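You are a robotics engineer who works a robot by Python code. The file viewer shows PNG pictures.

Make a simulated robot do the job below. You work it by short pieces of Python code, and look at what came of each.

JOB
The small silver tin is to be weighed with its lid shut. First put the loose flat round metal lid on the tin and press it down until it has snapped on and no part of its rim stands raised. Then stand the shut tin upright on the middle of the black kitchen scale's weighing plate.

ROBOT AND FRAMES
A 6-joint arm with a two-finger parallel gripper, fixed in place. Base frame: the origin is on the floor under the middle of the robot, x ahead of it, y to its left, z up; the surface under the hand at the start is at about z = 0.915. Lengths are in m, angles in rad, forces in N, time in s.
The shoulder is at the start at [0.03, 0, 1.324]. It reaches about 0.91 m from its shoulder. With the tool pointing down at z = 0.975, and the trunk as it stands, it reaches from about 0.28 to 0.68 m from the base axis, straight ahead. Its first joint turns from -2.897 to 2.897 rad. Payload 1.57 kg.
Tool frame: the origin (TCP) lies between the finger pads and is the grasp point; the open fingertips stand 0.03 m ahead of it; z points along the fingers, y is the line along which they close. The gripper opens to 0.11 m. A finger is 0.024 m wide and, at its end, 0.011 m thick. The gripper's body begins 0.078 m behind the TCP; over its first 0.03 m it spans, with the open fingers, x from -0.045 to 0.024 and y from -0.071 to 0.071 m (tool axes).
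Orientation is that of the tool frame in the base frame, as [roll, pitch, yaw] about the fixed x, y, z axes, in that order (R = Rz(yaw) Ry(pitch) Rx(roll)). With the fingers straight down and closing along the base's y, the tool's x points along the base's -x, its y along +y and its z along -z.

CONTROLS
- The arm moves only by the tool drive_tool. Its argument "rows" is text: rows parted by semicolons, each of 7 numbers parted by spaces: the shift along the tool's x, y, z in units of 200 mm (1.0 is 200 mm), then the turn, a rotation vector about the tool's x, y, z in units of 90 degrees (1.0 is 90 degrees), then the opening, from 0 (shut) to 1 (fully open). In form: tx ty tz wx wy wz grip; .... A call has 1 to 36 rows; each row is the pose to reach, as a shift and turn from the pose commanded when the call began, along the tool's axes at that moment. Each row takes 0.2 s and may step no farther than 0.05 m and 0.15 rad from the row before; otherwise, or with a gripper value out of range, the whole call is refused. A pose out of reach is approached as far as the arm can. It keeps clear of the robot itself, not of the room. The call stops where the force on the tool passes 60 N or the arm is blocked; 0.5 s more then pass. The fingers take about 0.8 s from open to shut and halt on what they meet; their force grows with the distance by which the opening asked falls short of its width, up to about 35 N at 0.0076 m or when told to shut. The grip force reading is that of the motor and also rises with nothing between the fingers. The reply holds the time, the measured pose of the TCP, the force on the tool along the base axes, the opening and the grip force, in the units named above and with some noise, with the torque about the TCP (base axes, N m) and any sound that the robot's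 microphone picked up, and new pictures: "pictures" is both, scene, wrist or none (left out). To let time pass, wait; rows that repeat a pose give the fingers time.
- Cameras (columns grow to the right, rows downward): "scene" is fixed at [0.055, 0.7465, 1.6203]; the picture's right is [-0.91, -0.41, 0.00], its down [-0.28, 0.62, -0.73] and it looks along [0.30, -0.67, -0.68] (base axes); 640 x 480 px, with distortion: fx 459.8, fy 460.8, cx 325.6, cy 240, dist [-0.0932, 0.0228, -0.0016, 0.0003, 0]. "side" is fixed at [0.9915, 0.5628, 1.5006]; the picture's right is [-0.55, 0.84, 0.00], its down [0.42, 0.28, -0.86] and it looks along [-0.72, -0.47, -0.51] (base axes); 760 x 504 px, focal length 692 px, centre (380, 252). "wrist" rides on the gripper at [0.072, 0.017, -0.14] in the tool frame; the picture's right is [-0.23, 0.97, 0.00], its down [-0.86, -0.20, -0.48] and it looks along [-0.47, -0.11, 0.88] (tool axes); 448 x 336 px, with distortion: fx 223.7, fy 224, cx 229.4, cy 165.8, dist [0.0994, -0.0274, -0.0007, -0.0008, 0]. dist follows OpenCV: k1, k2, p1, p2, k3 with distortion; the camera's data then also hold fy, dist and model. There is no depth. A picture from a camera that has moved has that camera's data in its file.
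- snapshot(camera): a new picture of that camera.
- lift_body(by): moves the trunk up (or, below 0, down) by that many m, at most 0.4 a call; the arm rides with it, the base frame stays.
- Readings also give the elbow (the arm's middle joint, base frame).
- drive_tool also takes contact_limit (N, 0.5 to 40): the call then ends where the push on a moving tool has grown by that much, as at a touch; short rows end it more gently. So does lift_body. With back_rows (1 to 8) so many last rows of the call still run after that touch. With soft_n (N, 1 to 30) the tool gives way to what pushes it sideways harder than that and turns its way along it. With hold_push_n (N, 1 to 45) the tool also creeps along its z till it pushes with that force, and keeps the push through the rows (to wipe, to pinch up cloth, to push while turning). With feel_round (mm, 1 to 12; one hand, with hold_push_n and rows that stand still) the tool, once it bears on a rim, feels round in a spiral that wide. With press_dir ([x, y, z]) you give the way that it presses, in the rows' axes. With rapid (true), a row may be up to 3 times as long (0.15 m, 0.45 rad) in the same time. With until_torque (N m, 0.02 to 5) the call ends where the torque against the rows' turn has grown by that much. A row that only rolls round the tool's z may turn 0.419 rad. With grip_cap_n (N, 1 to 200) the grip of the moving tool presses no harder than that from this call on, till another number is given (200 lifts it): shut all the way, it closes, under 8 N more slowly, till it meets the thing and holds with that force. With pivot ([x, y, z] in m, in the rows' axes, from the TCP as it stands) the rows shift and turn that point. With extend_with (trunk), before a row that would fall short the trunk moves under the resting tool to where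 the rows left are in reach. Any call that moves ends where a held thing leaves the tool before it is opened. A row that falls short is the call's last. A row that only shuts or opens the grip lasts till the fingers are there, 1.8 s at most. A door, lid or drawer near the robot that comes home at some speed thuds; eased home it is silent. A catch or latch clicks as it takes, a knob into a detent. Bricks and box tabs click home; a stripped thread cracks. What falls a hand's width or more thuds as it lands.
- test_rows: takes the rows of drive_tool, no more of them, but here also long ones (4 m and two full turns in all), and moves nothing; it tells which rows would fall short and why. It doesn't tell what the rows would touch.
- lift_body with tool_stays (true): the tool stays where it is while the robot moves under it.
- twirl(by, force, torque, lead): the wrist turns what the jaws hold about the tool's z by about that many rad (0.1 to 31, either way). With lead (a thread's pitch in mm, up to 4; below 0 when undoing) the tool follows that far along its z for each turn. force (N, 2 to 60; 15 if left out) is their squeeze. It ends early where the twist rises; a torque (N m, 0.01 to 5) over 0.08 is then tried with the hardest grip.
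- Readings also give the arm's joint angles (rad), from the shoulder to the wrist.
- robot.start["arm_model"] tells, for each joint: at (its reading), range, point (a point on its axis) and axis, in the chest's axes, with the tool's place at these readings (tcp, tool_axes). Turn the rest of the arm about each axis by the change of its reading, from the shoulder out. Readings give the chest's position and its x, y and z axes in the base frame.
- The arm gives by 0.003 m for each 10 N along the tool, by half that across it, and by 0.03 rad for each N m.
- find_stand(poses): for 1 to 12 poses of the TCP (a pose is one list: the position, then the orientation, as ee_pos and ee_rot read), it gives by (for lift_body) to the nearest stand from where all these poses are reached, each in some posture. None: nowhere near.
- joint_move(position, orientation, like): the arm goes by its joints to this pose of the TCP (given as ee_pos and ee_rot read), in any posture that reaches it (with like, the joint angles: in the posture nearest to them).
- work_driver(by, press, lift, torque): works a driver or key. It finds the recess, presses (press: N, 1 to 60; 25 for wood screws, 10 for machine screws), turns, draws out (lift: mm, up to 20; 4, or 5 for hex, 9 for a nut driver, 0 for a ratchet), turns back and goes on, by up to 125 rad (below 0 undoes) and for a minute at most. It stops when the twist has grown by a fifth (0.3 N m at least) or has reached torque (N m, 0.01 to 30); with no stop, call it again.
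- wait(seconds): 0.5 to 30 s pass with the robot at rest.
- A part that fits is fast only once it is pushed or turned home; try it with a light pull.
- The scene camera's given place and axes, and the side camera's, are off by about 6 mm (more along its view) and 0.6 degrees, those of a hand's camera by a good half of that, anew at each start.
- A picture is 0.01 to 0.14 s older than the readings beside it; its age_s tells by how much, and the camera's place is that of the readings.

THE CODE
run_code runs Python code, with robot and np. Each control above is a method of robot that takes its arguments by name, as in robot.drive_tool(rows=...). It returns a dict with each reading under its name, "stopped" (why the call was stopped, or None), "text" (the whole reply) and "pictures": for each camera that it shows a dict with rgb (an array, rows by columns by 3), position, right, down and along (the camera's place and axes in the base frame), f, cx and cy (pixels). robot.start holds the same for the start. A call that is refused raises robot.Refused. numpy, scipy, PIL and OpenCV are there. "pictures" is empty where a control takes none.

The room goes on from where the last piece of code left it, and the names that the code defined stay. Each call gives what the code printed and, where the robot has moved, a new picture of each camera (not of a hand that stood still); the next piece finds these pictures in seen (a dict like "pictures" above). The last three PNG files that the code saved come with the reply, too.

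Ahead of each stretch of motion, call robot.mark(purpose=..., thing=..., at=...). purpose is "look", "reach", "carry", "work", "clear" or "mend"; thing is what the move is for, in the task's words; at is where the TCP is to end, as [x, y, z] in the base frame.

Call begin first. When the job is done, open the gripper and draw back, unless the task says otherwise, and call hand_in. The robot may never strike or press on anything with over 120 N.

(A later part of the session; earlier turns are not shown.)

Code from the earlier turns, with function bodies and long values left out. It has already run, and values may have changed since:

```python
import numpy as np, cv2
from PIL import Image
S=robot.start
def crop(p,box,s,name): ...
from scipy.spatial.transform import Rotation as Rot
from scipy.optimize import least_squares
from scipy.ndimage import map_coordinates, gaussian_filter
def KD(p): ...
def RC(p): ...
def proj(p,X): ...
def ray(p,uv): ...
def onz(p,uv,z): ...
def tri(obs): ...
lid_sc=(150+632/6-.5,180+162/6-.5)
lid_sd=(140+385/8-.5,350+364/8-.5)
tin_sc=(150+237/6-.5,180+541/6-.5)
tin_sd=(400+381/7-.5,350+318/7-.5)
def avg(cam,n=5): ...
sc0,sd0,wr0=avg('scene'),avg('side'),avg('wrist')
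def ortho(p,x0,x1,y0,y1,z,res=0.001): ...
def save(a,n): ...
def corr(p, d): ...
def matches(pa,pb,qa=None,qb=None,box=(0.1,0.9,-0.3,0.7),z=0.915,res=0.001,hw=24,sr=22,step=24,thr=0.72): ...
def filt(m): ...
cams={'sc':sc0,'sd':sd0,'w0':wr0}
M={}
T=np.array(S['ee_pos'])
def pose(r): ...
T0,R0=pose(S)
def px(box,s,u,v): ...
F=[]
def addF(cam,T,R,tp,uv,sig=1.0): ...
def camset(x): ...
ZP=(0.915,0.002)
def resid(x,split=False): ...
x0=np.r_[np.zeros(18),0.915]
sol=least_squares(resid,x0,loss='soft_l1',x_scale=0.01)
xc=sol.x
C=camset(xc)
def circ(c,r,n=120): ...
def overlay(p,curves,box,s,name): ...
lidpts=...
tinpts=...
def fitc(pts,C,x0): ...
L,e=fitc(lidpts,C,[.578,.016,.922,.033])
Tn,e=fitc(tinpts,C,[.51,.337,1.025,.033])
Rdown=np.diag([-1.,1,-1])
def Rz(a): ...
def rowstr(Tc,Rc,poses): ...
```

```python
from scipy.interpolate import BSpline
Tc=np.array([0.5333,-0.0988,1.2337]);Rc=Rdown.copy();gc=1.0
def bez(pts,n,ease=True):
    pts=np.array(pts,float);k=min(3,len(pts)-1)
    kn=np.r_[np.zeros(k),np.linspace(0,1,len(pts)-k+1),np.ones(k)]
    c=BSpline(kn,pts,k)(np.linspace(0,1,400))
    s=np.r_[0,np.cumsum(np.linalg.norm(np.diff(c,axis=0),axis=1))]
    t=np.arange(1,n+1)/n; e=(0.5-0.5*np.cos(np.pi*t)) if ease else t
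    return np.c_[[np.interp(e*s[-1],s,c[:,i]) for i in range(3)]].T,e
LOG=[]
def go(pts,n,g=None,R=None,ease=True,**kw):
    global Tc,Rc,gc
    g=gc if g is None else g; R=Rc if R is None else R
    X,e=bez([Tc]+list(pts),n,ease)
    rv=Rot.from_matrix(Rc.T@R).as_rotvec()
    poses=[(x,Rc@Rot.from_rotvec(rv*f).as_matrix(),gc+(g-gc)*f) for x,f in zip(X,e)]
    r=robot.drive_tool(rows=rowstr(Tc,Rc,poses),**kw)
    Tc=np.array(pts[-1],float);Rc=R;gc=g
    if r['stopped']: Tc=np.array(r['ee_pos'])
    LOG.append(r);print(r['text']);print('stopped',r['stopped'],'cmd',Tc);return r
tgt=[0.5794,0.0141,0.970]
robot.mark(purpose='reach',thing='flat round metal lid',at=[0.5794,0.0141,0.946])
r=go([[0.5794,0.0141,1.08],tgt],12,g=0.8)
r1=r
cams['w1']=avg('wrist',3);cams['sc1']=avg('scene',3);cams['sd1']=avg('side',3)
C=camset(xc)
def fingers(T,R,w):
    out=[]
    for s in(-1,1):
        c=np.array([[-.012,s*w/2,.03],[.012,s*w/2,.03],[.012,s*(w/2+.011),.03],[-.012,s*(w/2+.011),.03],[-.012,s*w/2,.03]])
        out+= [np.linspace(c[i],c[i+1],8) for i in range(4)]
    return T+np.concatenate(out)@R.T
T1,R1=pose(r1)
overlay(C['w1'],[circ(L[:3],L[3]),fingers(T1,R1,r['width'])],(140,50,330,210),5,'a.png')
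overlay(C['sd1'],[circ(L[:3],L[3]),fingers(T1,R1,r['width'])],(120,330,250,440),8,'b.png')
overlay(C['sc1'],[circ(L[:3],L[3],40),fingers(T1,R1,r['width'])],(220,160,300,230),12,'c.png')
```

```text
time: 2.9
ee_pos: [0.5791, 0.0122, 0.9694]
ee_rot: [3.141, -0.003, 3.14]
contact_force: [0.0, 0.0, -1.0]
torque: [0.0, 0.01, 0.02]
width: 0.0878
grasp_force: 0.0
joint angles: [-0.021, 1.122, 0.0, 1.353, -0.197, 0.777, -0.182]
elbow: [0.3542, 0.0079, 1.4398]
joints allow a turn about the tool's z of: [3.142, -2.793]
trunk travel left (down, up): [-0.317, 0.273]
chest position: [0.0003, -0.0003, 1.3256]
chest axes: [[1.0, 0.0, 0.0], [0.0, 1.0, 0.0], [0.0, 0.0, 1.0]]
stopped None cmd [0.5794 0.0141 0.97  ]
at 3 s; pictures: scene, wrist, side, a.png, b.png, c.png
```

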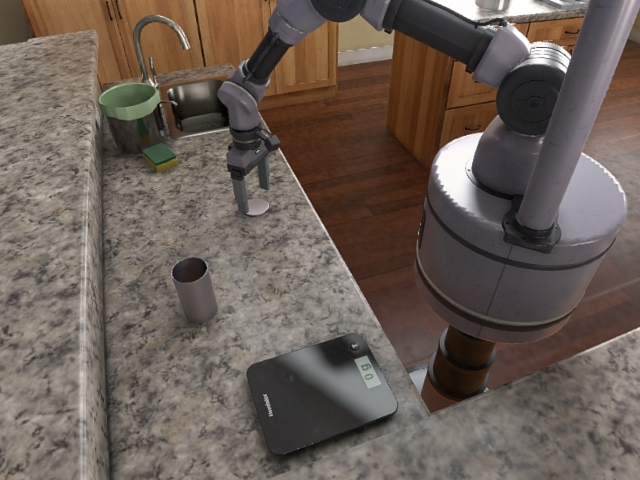

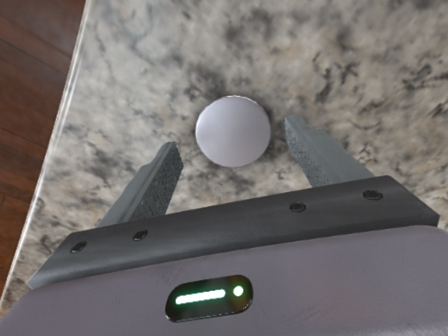

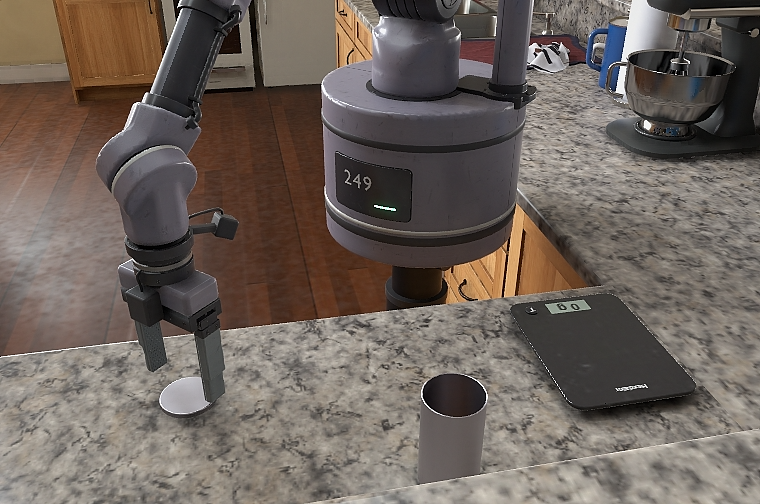

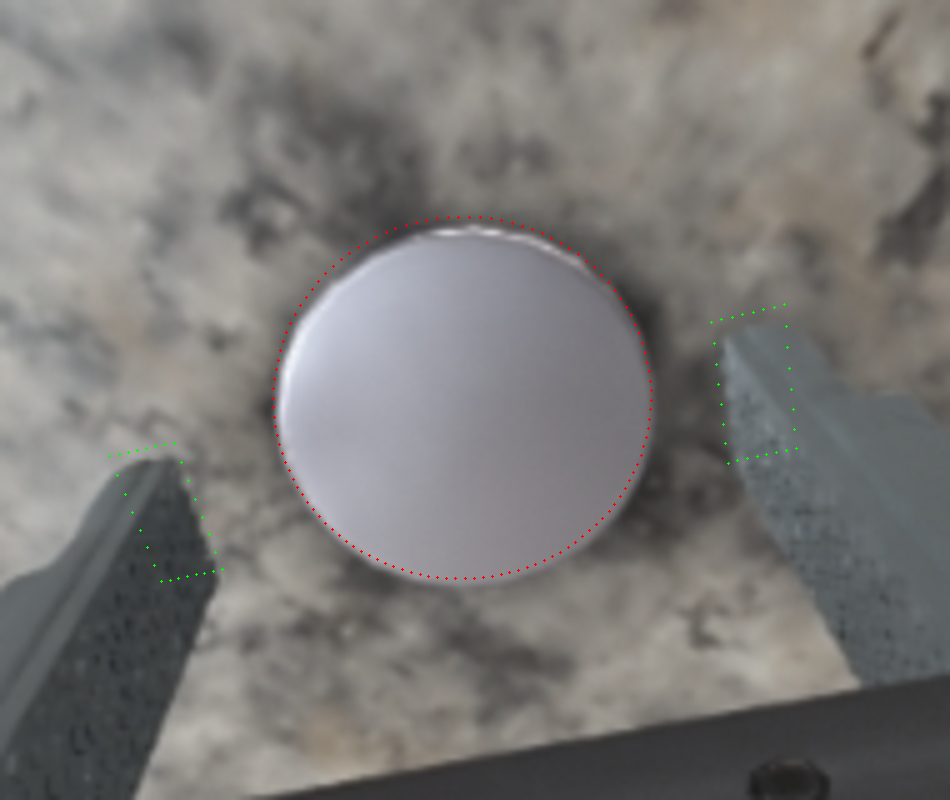

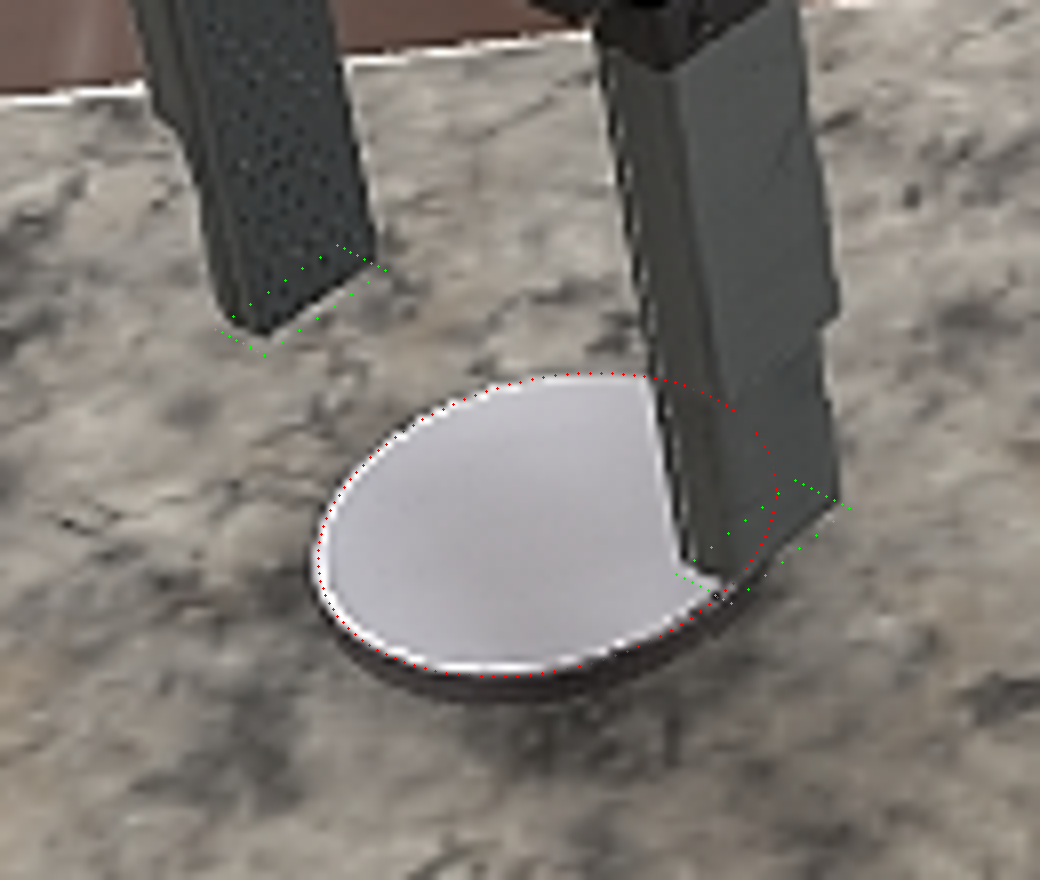

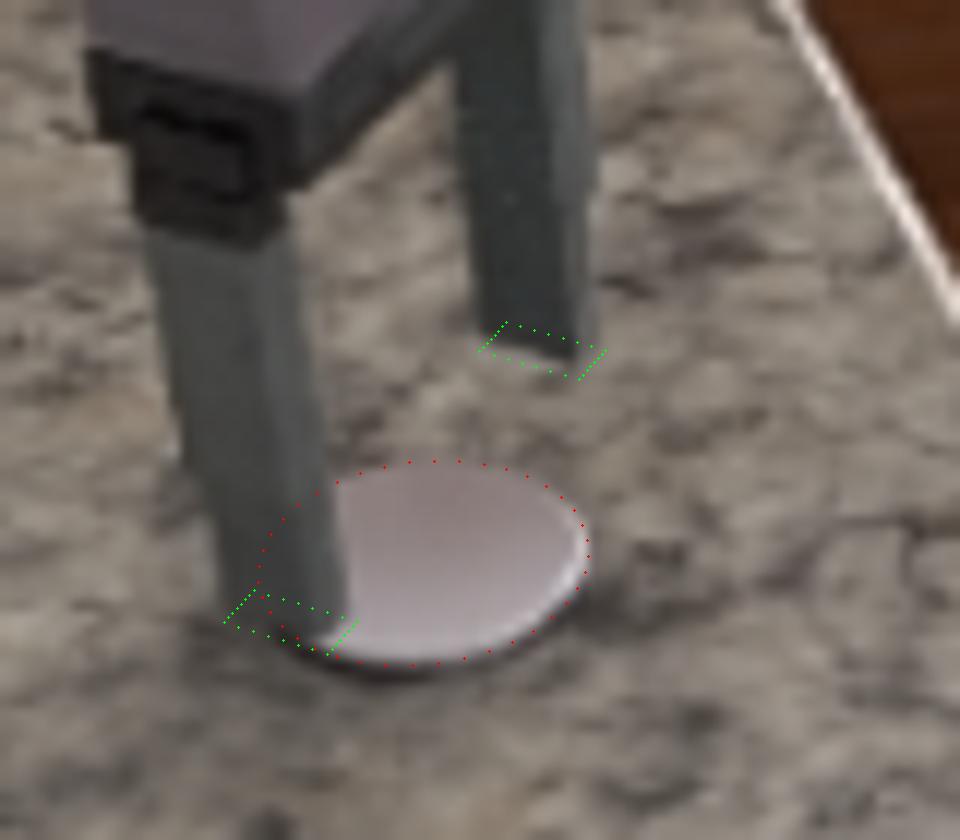

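```python
AM=S['arm_model']
def fk(r):
    q=np.array(r['joint angles'])-AM['at']; R=np.eye(3);t=np.zeros(3)
    for qi,p,a in zip(q,AM['point'],AM['axis']):
        a=np.array(a);p=np.array(p)
        if np.linalg.norm(a)<.5: continue
        Ri=Rot.from_rotvec(a/np.linalg.norm(a)*qi).as_matrix()
        t=t+R@(p-Ri@p);R=R@Ri
    A=np.array(r['chest axes']).T
    return r['chest position']+A@(R@AM['tcp']+t),A@R@np.array(AM['tool_axes']).T
for rr,k in((S,'w0'),(r1,'w1')):
    T,R=pose(rr);print(T,fk(rr)[0],cams[k]['position'],R.T@(cams[k]['position']-T),cams[k]['position']-T);print(RC(cams[k]),RC(cams[k])@R)
print(seen['wrist']['position'])
C=camset(xc)
def filt2(m):
    x,y=m[:,4],m[:,5];s=x+y
    return m[(np.hypot(x-.578,y-.016)>0.065)&(s>0.45)&(x<.66)]
for a,b in [('sc','w1'),('sd','w1'),('w0','w1')]:
    M[a,b]=filt2(matches(cams[a],cams[b],C[a],C[b],box=(.35,.75,-.25,.35),z=xc[18],hw=18,sr=8,step=16,thr=.8)); print(a,b,len(M[a,b]),np.median(M[a,b][:,6:8],0),M[a,b][:,6:8].std(0))
```

```text
[ 0.5334 -0.0984  1.2334] [ 0.5333 -0.0995  1.2341] [ 0.4619 -0.0818  1.3716] [ 0.0718  0.0165 -0.1381] [-0.0715  0.0166  0.1382]
[[ 0.2267  0.974   0.0006]
 [ 0.8556 -0.1994  0.4776]
 [ 0.4653 -0.1077 -0.8786]] [[-0.2261  0.9741 -0.0017]
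 [-0.8548 -0.1992 -0.4792]
 [-0.4672 -0.1069  0.8777]]
[0.5791 0.0122 0.9694] [0.5793 0.0119 0.9722] [0.5085 0.0293 1.1105] [ 0.0711  0.0171 -0.1409] [-0.0706  0.0171  0.1411]
[[ 0.2314  0.9729  0.001 ]
 [ 0.855  -0.2038  0.4769]
 [ 0.4642 -0.1095 -0.8789]] [[-0.2298  0.9732 -0.0011]
 [-0.8539 -0.2022 -0.4796]
 [-0.467  -0.1093  0.8775]]
[0.5085 0.0293 1.1105]
sc w1 53 [ 0.0012 -0.0002] [0.0003 0.0003]
sd w1 53 [ 0.0012 -0.0002] [0.0002 0.0002]
w0 w1 53 [ 0.0012 -0.0002] [0.0002 0.0002]
at 3 s; pictures: none, as the robot has not moved
```

```python
HE_R=RC(cams['w0'])@fk(S)[1]   # camera axes (rows) in tool frame
HE_t=np.array([0.0716,0.017,-0.1396])
def campose(p):
    R=RC(p).T@HE_R; return p['position']-R@HE_t,R
def rel(ds,gs=None,**kw):
    # ds: list of base-frame shifts from the commanded pose
    global Tc,gc
    gs=[gc]*len(ds) if gs is None else gs
    r=robot.drive_tool(rows=rowstr(Tc,Rc,[(Tc+np.array(d),Rc,g) for d,g in zip(ds,gs)]),**kw)
    Tc=Tc+np.array(ds[-1]);gc=gs[-1]
    w=robot.snapshot(camera='wrist')['pictures']['wrist'];T,R=campose(w)
    if r['stopped']: Tc=T.copy()
    LOG.append(r);print(r['text']);print('stopped',r['stopped'],'cmd',Tc,'cam-tcp',T,Rot.from_matrix(R@Rdown.T).as_rotvec(),'fk',fk(r)[0]);return r
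zs=[-.005,-.010,-.015,-.019,-.021]+list(-.021-.001*np.arange(1,10))
r=rel([[0.0002,0.0018*min(1,(i+1)/3),z] for i,z in enumerate(zs)],contact_limit=3)
```

```text
time: 5.7
ee_pos: [0.5795, 0.0161, 0.9446]
ee_rot: [3.141, -0.002, 3.14]
contact_force: [0.2, -0.1, 1.3]
torque: [-0.07, -0.03, 0.0]
width: 0.0878
grasp_force: 0.1
joint angles: [-0.026, 1.185, 0.0, 1.316, -0.19, 0.747, -0.168]
elbow: [0.3605, 0.0085, 1.4189]
joints allow a turn about the tool's z of: [3.142, -2.793]
trunk travel left (down, up): [-0.317, 0.273]
chest position: [0.0002, -0.0003, 1.3255]
chest axes: [[1.0, 0.0, 0.0001], [0.0, 1.0, 0.0], [-0.0001, 0.0, 1.0]]
stopped in row 12: the force on the tool changed by as much as was asked; the commanded pose now lies on the row's line, as far along as the tool got
stopped stopped in row 12: the force on the tool changed by as much as was asked; the commanded pose now lies on the row's line, as far along as the tool got cmd [0.5808 0.0132 0.9449] cam-tcp [0.5808 0.0132 0.9449] [ 0.0019  0.0012 -0.0021] fk [0.5797 0.0145 0.9457]
at 6 s; pictures: scene, wrist, side
```

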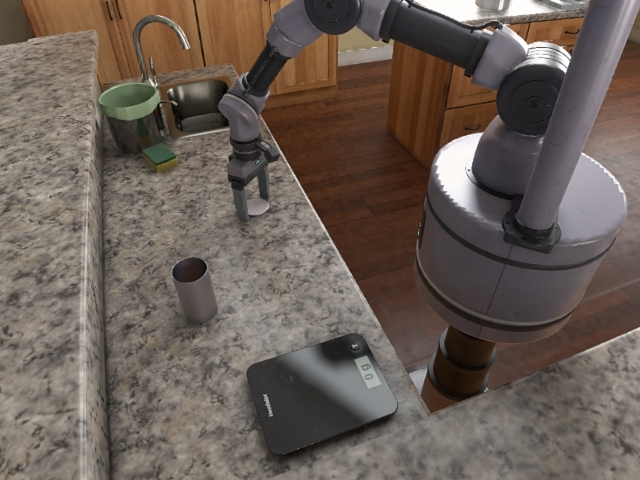

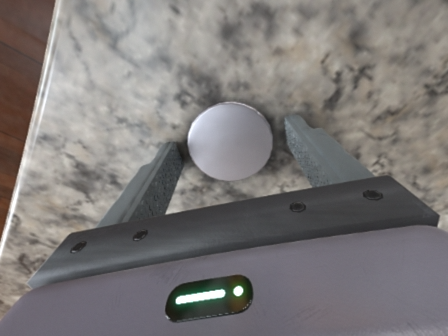

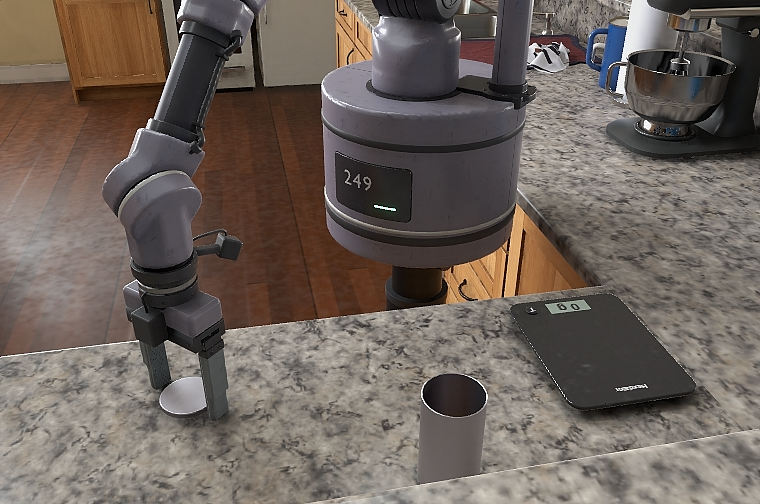

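```python
Tc=np.array([0.5798,0.0148,0.9448])
w2=avg('wrist',4)
def toolcam(p,x=None):
    q=dict(p);q['position']=HE_t.copy();q['right'],q['down'],q['along']=HE_R
    return corr(q,(xc if x is None else x)[12:18])
tw=toolcam(w2)
def edgefit(p,c,r,z,score,rng=0.004,n=90,keep=None):
    t=np.linspace(0,2*np.pi,n,endpoint=False)
    if keep is not None: t=t[keep(t)]
    rs=np.linspace(r-rng,r+rng,81);pts=[]
    I=score(np.asarray(p['rgb'],float))
    for a in t:
        X=np.c_[c[0]+rs*np.cos(a),c[1]+rs*np.sin(a),np.full(len(rs),z)]
        uv=proj(p,X);v=map_coordinates(I,[uv[:,1],uv[:,0]],order=3)
        g=-np.gradient(gaussian_filter(v,2));pts.append(X[3+g[3:-3].argmax()])
    pts=np.array(pts)
    s=least_squares(lambda x:(np.linalg.norm(pts[:,:2]-x[:2],axis=1)-x[2])*3000,[c[0],c[1],r],loss='soft_l1',x_scale=.01)
    return s.x,np.median(abs(s.fun))/3,pts
x,e,pts=edgefit(tw,[0,-0.001],.034,.025,lambda I:I[...,2]);print(x,e)
overlay(tw,[circ([x[0],x[1],.025],x[2]),fingers(np.zeros(3),np.eye(3),.0878)],(140,70,330,210),5,'a.png')
```

```text
[-0.0002 -0.0001  0.0339] 0.16008205382403093
at 6 s; pictures: a.png
```

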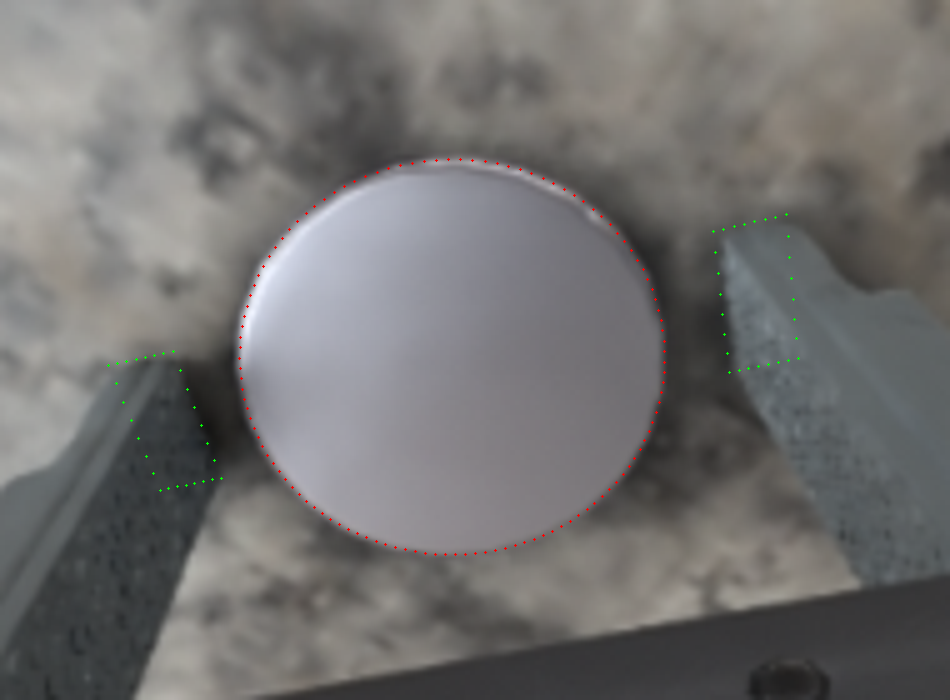

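```python
r=rel([[0,0,.0011]]*5,[0.72,0,0,0,0],grip_cap_n=25)
w3=avg('wrist',4);tw=toolcam(w3)
x,e,pts=edgefit(tw,[0,0],.034,.0255,lambda I:I[...,2],keep=lambda t:abs(np.cos(t))>.45);print(x,e)
overlay(tw,[circ([x[0],x[1],.0255],x[2]),fingers(np.zeros(3),np.eye(3),r['width'])],(140,70,330,210),5,'a.png')
crop(avg('side',3),(130,350,250,440),8,'b.png')
```

```text
time: 7.6
ee_pos: [0.5802, 0.0152, 0.9456]
ee_rot: [3.141, -0.002, 3.14]
contact_force: [-0.9, -1.1, -0.2]
mean force: [-0.26, 0.1, -0.09]
torque: [0.03, 0.01, -0.03]
width: 0.0671
grasp_force: 22.5
joint angles: [-0.026, 1.182, 0.0, 1.318, -0.192, 0.749, -0.168]
elbow: [0.3601, 0.0083, 1.4207]
joints allow a turn about the tool's z of: [3.142, -2.793]
trunk travel left (down, up): [-0.317, 0.273]
chest position: [0.0003, -0.0003, 1.3256]
chest axes: [[1.0, 0.0, 0.0], [0.0, 1.0, 0.0], [0.0, 0.0, 1.0]]
stopped None cmd [0.5798 0.0148 0.9459] cam-tcp [0.5815 0.0153 0.9462] [-0.0007 -0.0005 -0.0022] fk [0.5796 0.0143 0.947 ]
[-0.0001  0.0009  0.0338] 0.16867465556403424
at 8 s; pictures: scene, wrist, side, a.png, b.png
```

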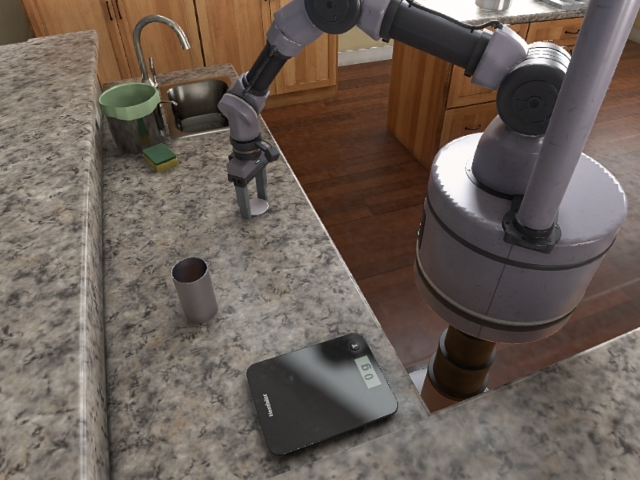

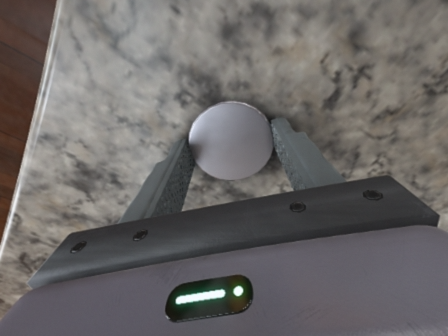

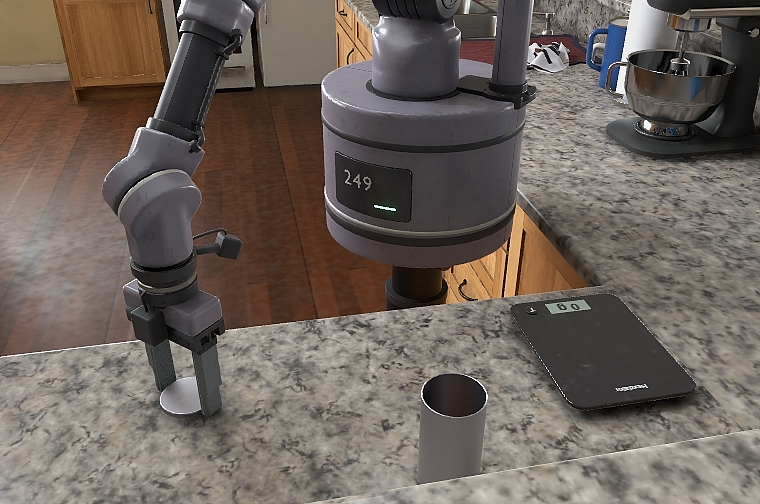

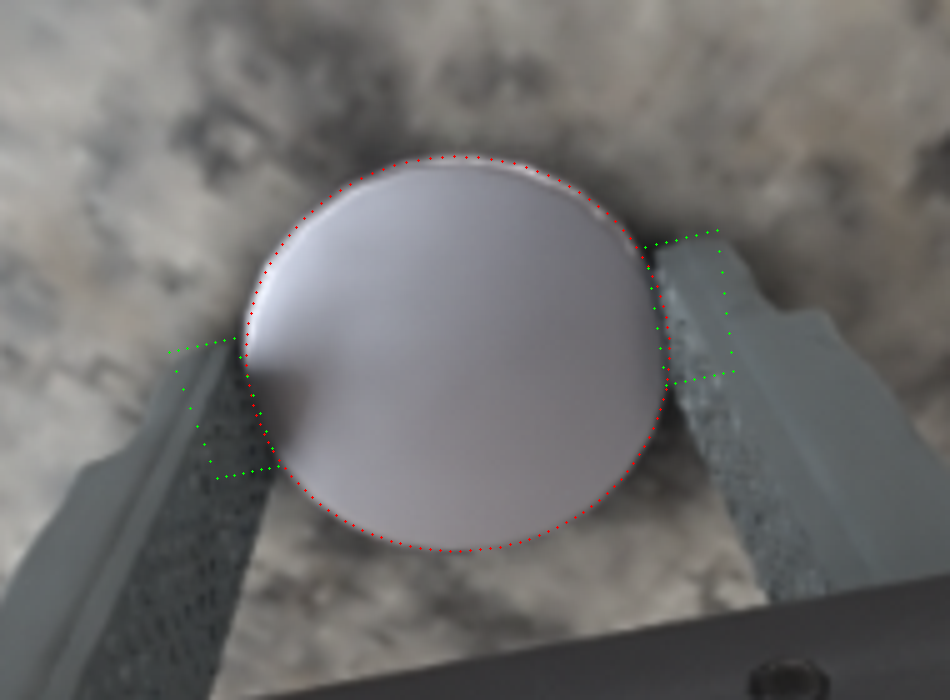

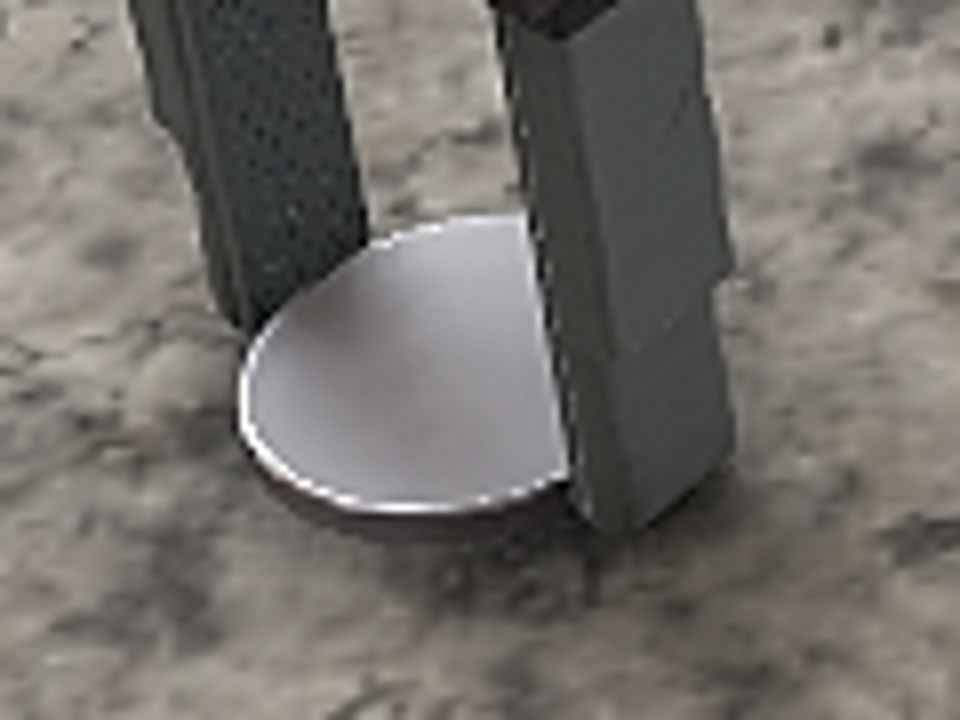

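```python
robot.mark(purpose='carry',thing='flat round metal lid',at=[0.5121,0.3348,1.059])
r=go([[0.5798,0.0148,1.06],[0.56,0.12,1.125],[0.5121,0.3348,1.125],[0.5121,0.3348,1.088]],20)
r4=r
w4,sc4,sd4=avg('wrist',5),avg('scene',5),avg('side',5)
print(fk(r)[0],campose(w4)[0])
tw=toolcam(w4)
x,e,pts=edgefit(tw,[0,0],.034,.0255,lambda I:I[...,2],keep=lambda t:abs(np.cos(t))>.45);print(x,e)
overlay(tw,[circ([-.0001,.0009,.0255],.0338)],(140,50,330,210),5,'a.png')
crop(sd4,(400,320,510,440),9,'b.png')
crop(sc4,(155,220,225,300),13,'c.png')
```

```text
time: 10.2
ee_pos: [0.5475, 0.1651, 1.1106]
ee_rot: [-3.14, 0.003, 3.138]
contact_force: [-0.2, -0.5, -0.1]
torque: [-0.06, -0.01, 0.03]
width: 0.0607
grasp_force: 0.1
joint angles: [-0.311, 0.827, 0.0, 1.443, -0.278, 1.018, 0.045]
elbow: [0.2912, 0.0861, 1.5306]
joints allow a turn about the tool's z of: [2.967, -2.967]
trunk travel left (down, up): [-0.317, 0.273]
chest position: [0.0001, 0.0002, 1.3255]
chest axes: [[1.0, -0.0001, 0.0001], [0.0001, 1.0, -0.0004], [-0.0001, 0.0004, 1.0]]
heard: thud
stopped in row 12: the held thing left the tool; the commanded pose is now the measured one
stopped stopped in row 12: the held thing left the tool; the commanded pose is now the measured one cmd [0.5475 0.1651 1.1106]
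[0.5477 0.1652 1.112 ] [0.5489 0.1651 1.1108]
[-0.0005 -0.0009  0.0332] 1.9440992181331602
at 12 s; pictures: scene, wrist, side, a.png, b.png, c.png
```

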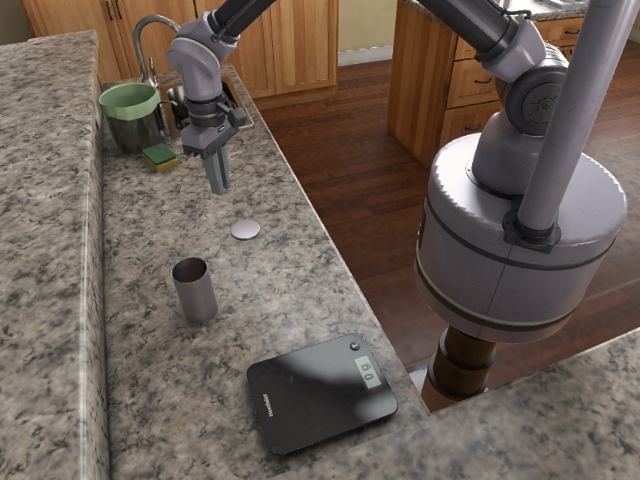

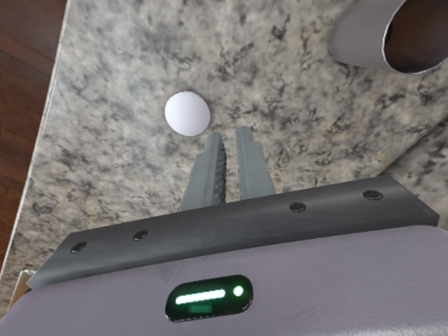

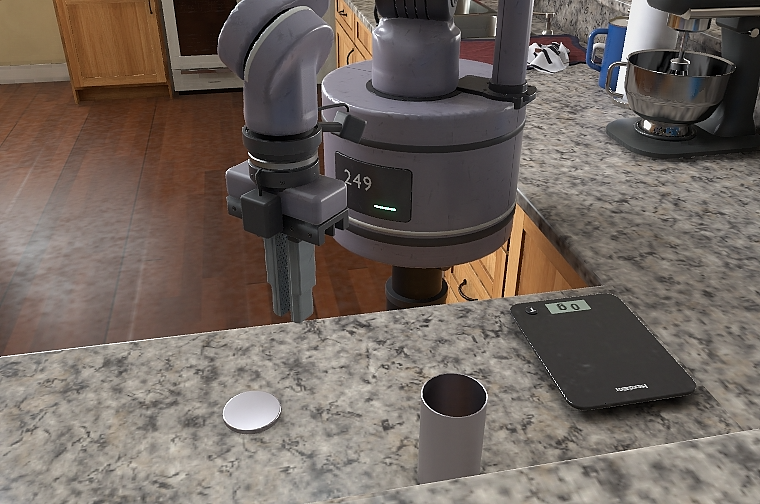

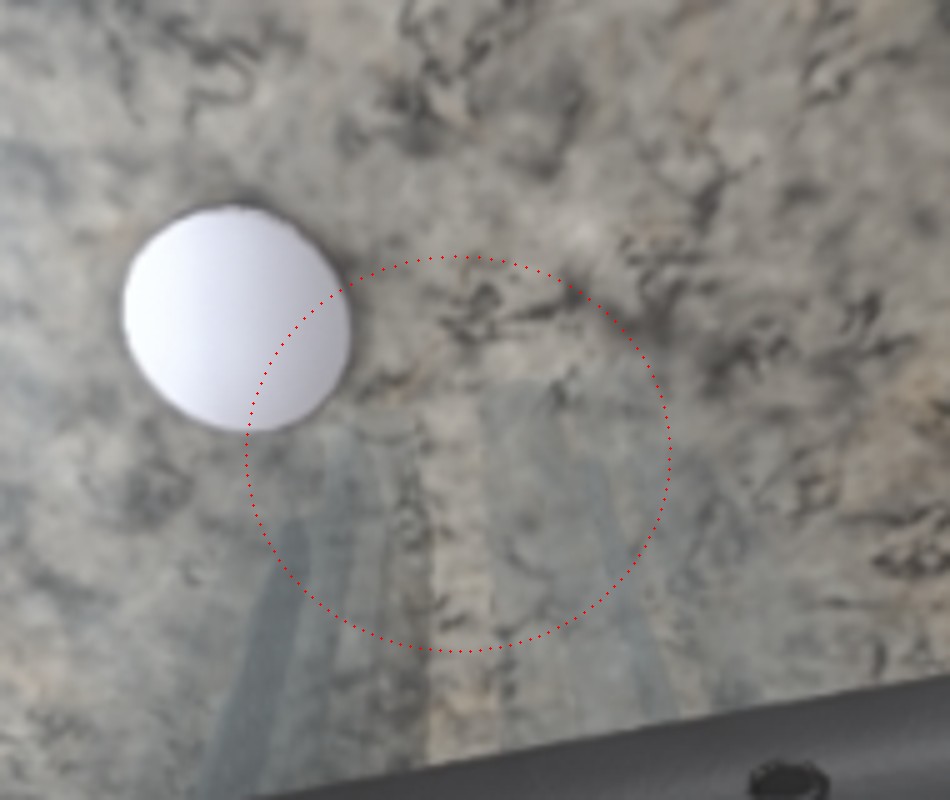

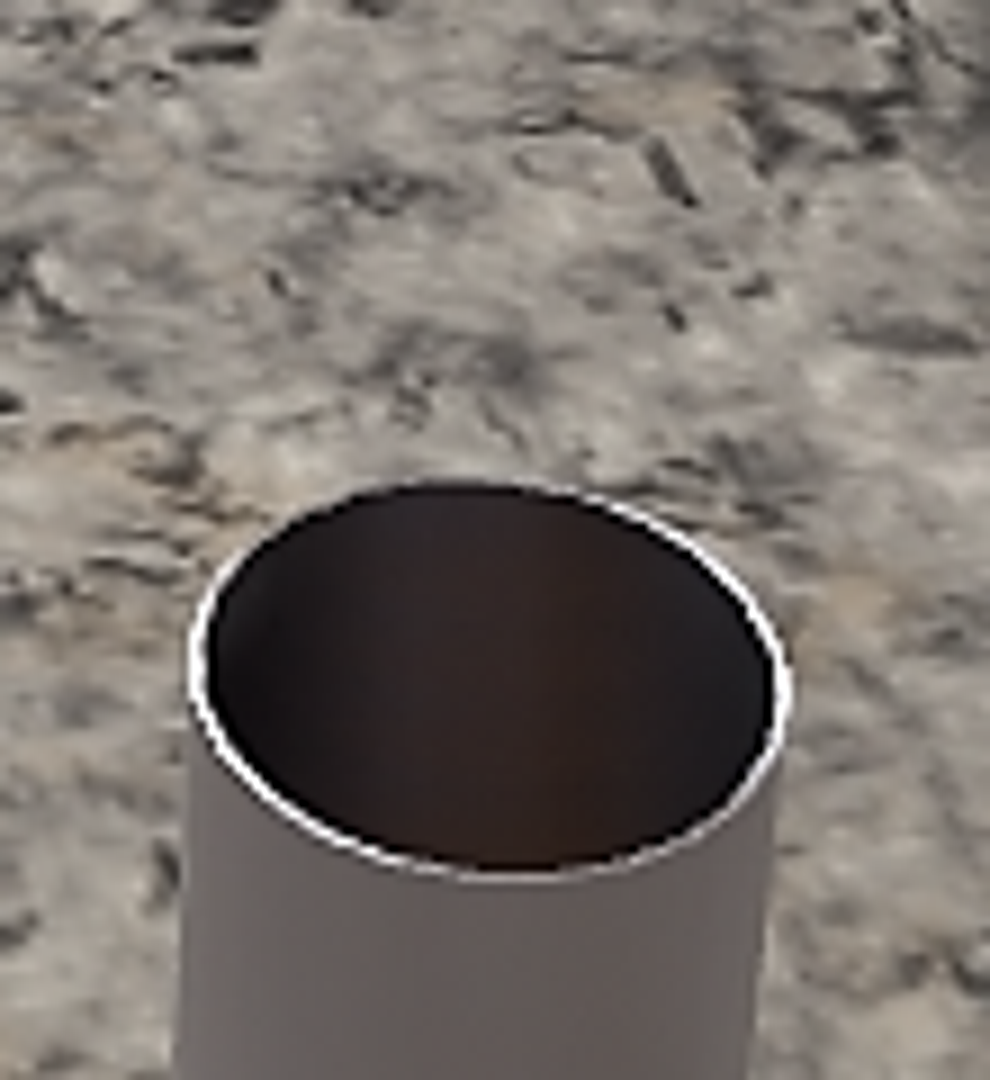

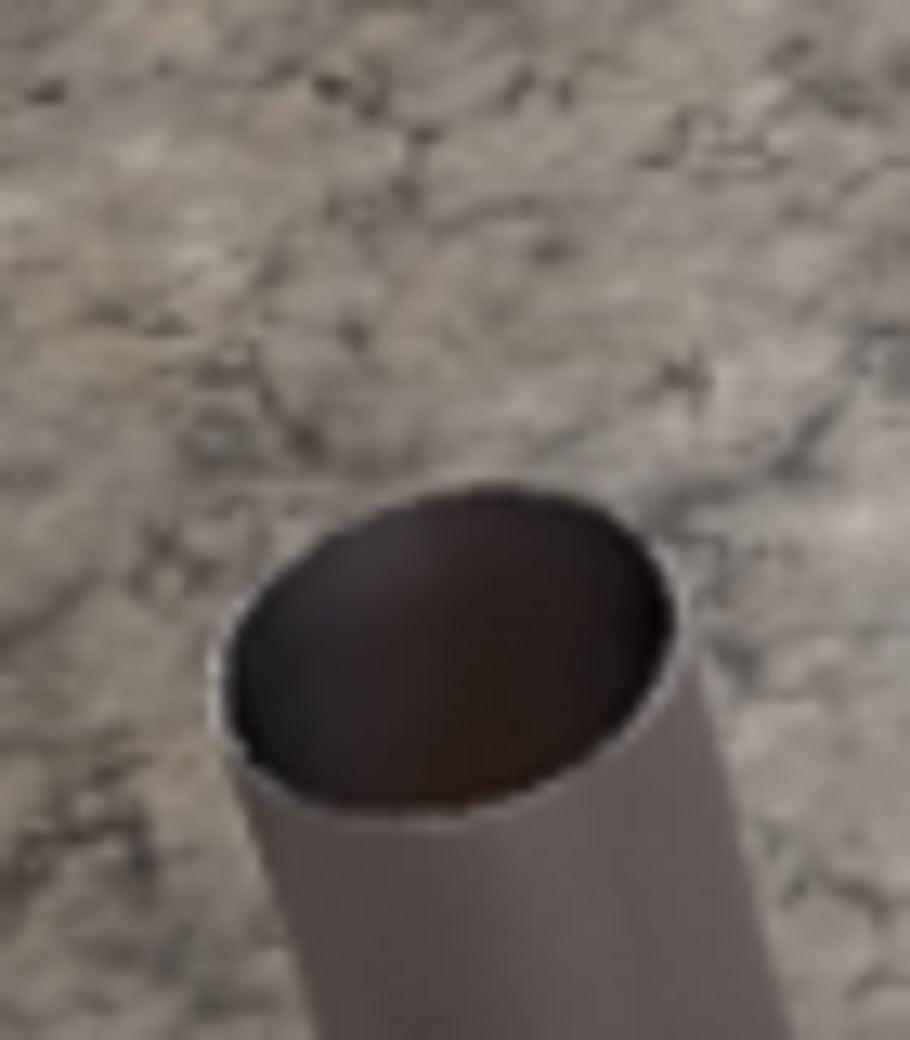

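```python
w5,sc5,sd5=avg('wrist',6),avg('scene',6),avg('side',10)
crop(sd5,(212,380,292,445),13,'a.png')
crop(sd0,(148,365,228,430),13,'b.png')
crop(w5,(150,80,280,200),8,'c.png')
```

```text
at 12 s; pictures: a.png, b.png, c.png
```

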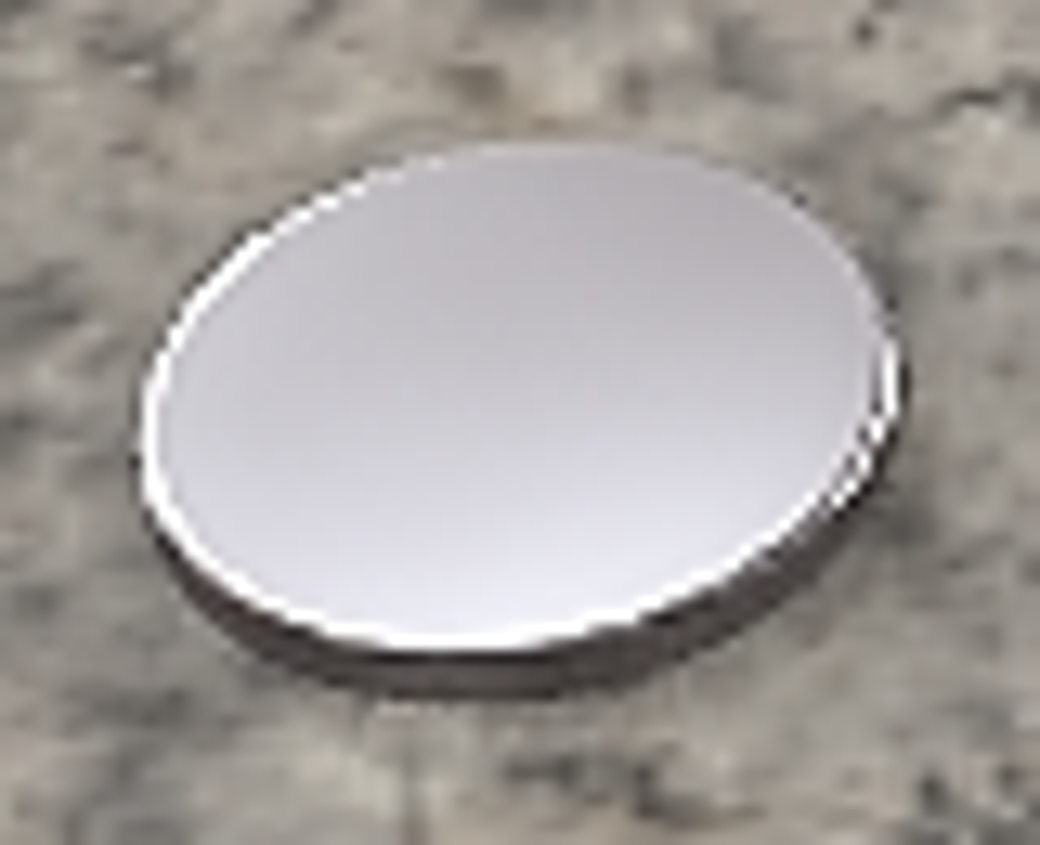

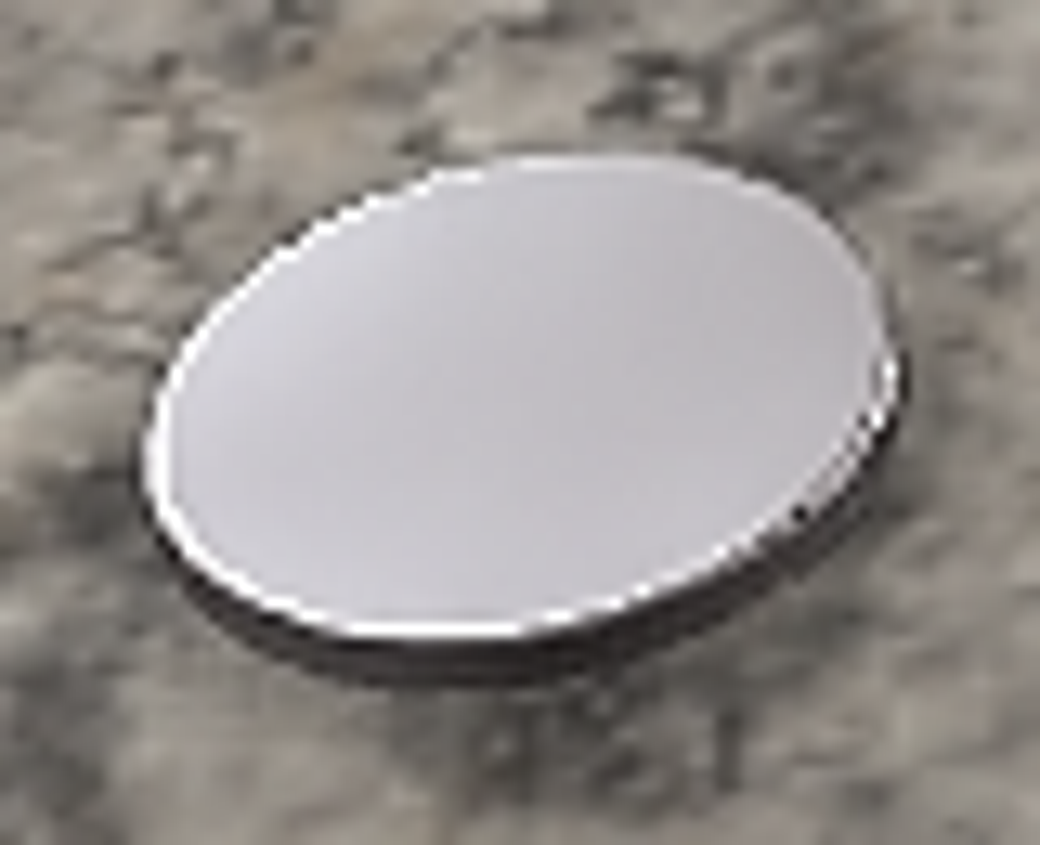

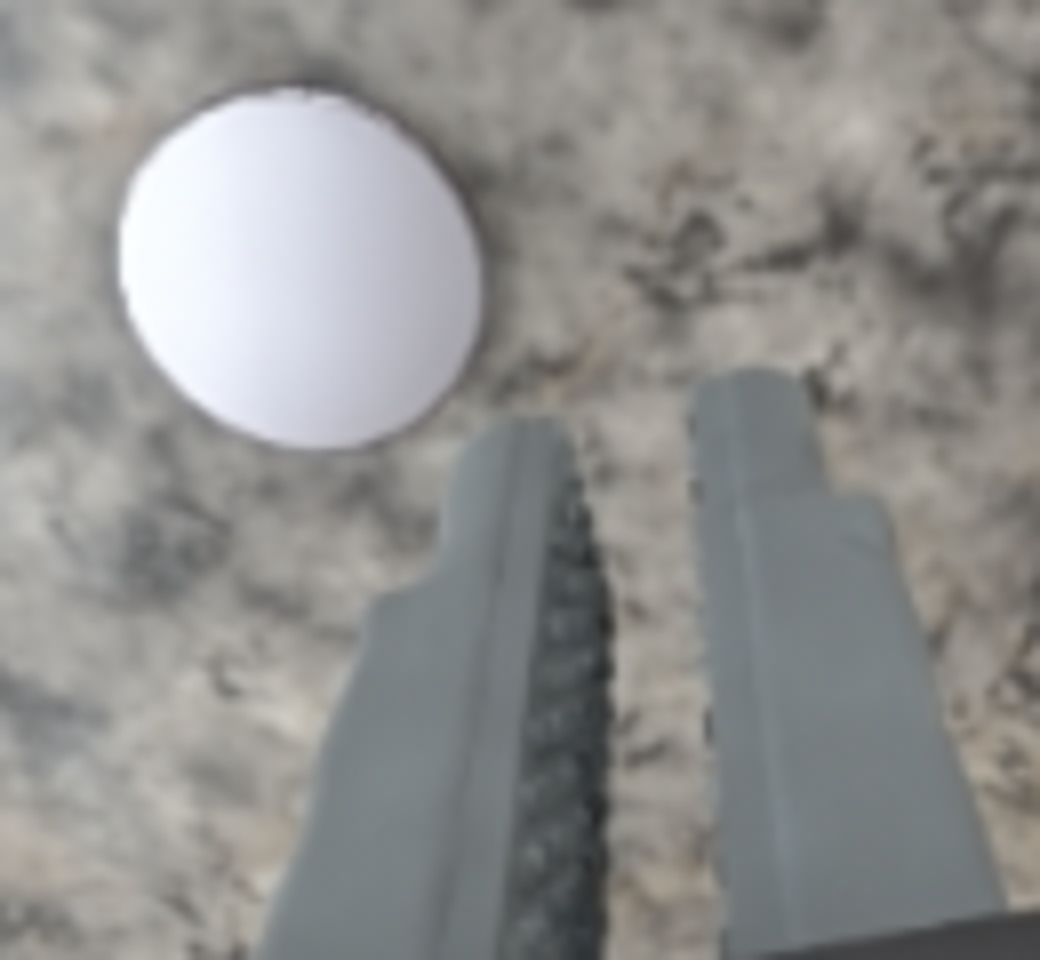

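```python
csd=corr(sd5,xc[6:12]);csc=corr(sc5,xc[0:6]);cw=corr(w5,xc[12:18])
blue=lambda I:I[...,2]
X,e=tri([(csd,px((212,380),13,520,398)),(cw,px((150,80),8,300,270)),(csc,(245,229))]);print(X,e)
for p in (csd,csc,cw): print(edgefit(p,X[:2],.0335,.9205,blue)[:2])
print('old');
for p in (C['sd'],C['sc'],C['w0'],C['w1']): print(edgefit(p,L[:2],.0335,.9205,blue)[:2])
# wrist pose from counter texture
def locate(w,excl,refs=('sd','sc'),z=None):
    z=xc[18] if z is None else z
    q=corr(w,xc[12:18]);T,_=campose(w);d=np.zeros(6)
    for it in range(2):
        q2=corr(q,d);XX=[];UV=[]
        for k in refs:
            m=matches(C[k],q2,box=(T[0]-.25,T[0]+.2,T[1]-.35,T[1]+.35),z=z,hw=14,sr=7,step=12,thr=.8)
            if len(m)==0: continue
            ok=(m[:,4]+m[:,5]>.45)&(m[:,4]+m[:,5]<1.04)
            for ex in excl: ok&=np.hypot(m[:,4]-ex[0],m[:,5]-ex[1])>ex[2]
            m=m[ok];XX.append(np.c_[m[:,4:6],np.full(len(m),z)]);UV.append(m[:,2:4])
        XX=np.concatenate(XX);UV=np.concatenate(UV)
        s=least_squares(lambda d:np.r_[((onz(corr(q,d),UV,z)-XX)[:,:2]/.0005).ravel(),d/np.r_[[.002]*3,[.003]*3]],d,loss='soft_l1',x_scale=.01);d=s.x
    q2=corr(q,d)
    tw=toolcam(w);R=RC(q2).T@RC(tw);T=q2['position']-R@tw['position']
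    print('locate n',len(XX),'res',round(np.std(s.fun)*.5,2),'TCP',T,'rot',Rot.from_matrix(R@Rdown.T).as_rotvec())
    return q2,T,R
EX=[(.5795,.014,.06),(X[0],X[1],.06),(.512,.335,.06),(.22,.40,.15)]
for w in (wr0,cams['w1'],w2,w3,w5): q,T,R=locate(w,EX)
print(edgefit(q,X[:2],.0335,.9205,blue)[:2])
overlay(q,[circ(Tn[:3],Tn[3]),circ([Tn[0],Tn[1],xc[18]],Tn[3])],(318,0,448,90),8,'a.png')
```

```text
[0.5567 0.0963 0.9195] [array([ 0.3, -0. ]), array([-0.2,  0.2]), array([-0. ,  0.1])]
(array([0.5569, 0.0953, 0.0333]), np.float64(0.2208424286560401))
(array([0.5566, 0.0956, 0.0332]), np.float64(0.39517376207741367))
(array([0.558 , 0.0968, 0.0333]), np.float64(0.1729010075423414))
old
(array([0.58  , 0.0136, 0.0335]), np.float64(0.22646583975133305))
(array([0.5793, 0.0137, 0.0334]), np.float64(0.29967310834859084))
(array([0.5799, 0.0142, 0.0337]), np.float64(0.3536250354162808))
(array([0.5812, 0.0144, 0.0337]), np.float64(0.19703531480020842))
locate n 705 res 0.15 TCP [ 0.5337 -0.0988  1.2321] rot [-0.0003  0.0001  0.0007]
locate n 161 res 0.27 TCP [0.5789 0.0121 0.9712] rot [ 0.0015  0.003  -0.0022]
locate n 117 res 0.3 TCP [0.58   0.0147 0.9455] rot [ 0.0016  0.0029 -0.0016]
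locate n 125 res 0.29 TCP [0.5801 0.0147 0.9466] rot [ 0.0011  0.0014 -0.0018]
locate n 885 res 0.24 TCP [0.5482 0.1643 1.1109] rot [-0.0063 -0.0029 -0.0028]
(array([0.5567, 0.096 , 0.0332]), np.float64(0.16479261897547198))
at 12 s; pictures: a.png
```

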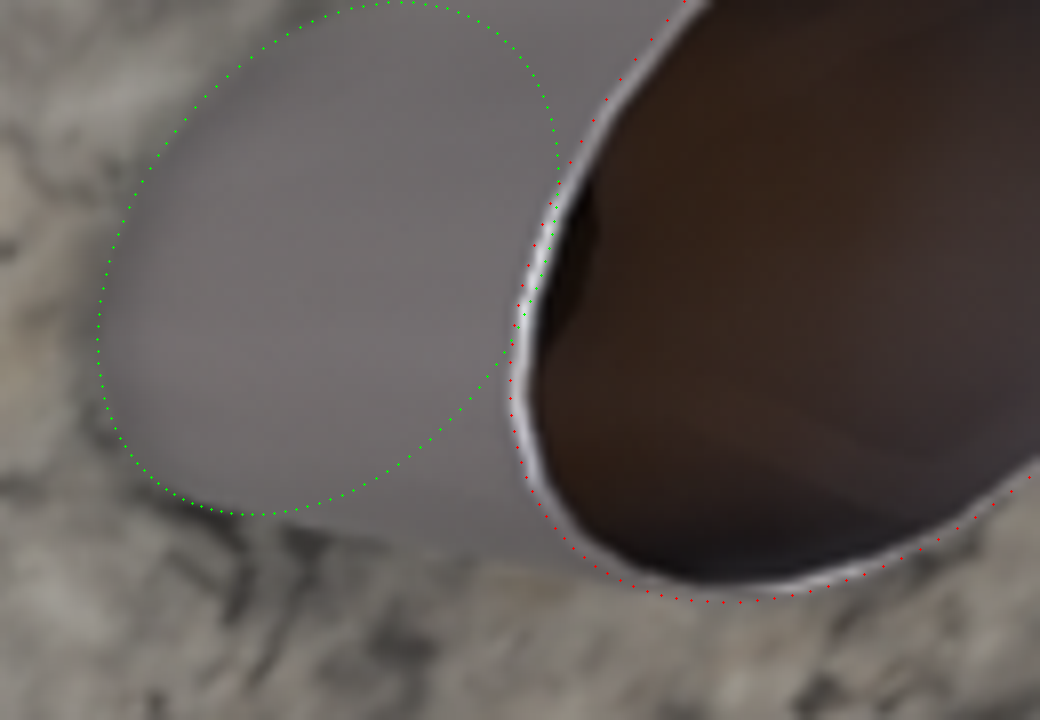

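```python
rv=[Rot.from_matrix(R_@Rdown.T).as_rotvec() for R_ in (pose(r4)[1],fk(r4)[1],campose(w4)[1],campose(w5)[1],R)];print(np.array(rv))
Rc=Rot.from_rotvec(np.mean(rv[:2],0)).as_matrix()@Rdown;Tc=np.array([0.5479,0.1648,1.1109]);gc=0.8
robot.mark(purpose='mend',thing='flat round metal lid',at=[0.5567,0.0957,0.9455])
r=go([[0.5567,0.0957,1.04],[0.5567,0.0957,0.957]],9,g=0.8,R=Rdown)
w6=avg('wrist',3);q,T,R=locate(w6,EX);print(edgefit(q,X[:2],.0335,.9205,blue)[:2],fk(r)[0],Rot.from_matrix(fk(r)[1]@Rdown.T).as_rotvec())
```

```text
[[-0.0016 -0.003  -0.0036]
 [-0.0046 -0.0017 -0.0026]
 [-0.0043 -0.0035 -0.0023]
 [-0.0066 -0.0042 -0.0022]
 [-0.0063 -0.0029 -0.0028]]
time: 14.0
ee_pos: [0.5555, 0.0966, 0.9594]
ee_rot: [-3.138, 0.001, 3.14]
contact_force: [0.1, -0.3, 0.2]
torque: [-0.01, -0.05, -0.01]
width: 0.0882
grasp_force: 0.0
joint angles: [-0.185, 1.119, 0.0, 1.421, -0.188, 0.698, 0.014]
elbow: [0.3498, 0.0629, 1.4427]
joints allow a turn about the tool's z of: [2.967, -2.967]
trunk travel left (down, up): [-0.317, 0.273]
chest position: [0.0004, -0.0003, 1.3256]
chest axes: [[1.0, 0.0, 0.0], [0.0, 1.0, 0.0], [0.0, 0.0, 1.0]]
stopped None cmd [0.5567 0.0957 0.957 ]
locate n 253 res 0.19 TCP [0.5555 0.096  0.9583] rot [-0.0055  0.0011 -0.0029]
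(array([0.5565, 0.0963, 0.0337]), np.float64(0.14839136645610276)) [0.5556 0.0968 0.9591] [-0.0045 -0.0011 -0.0025]
at 14 s; pictures: scene, wrist, side
```

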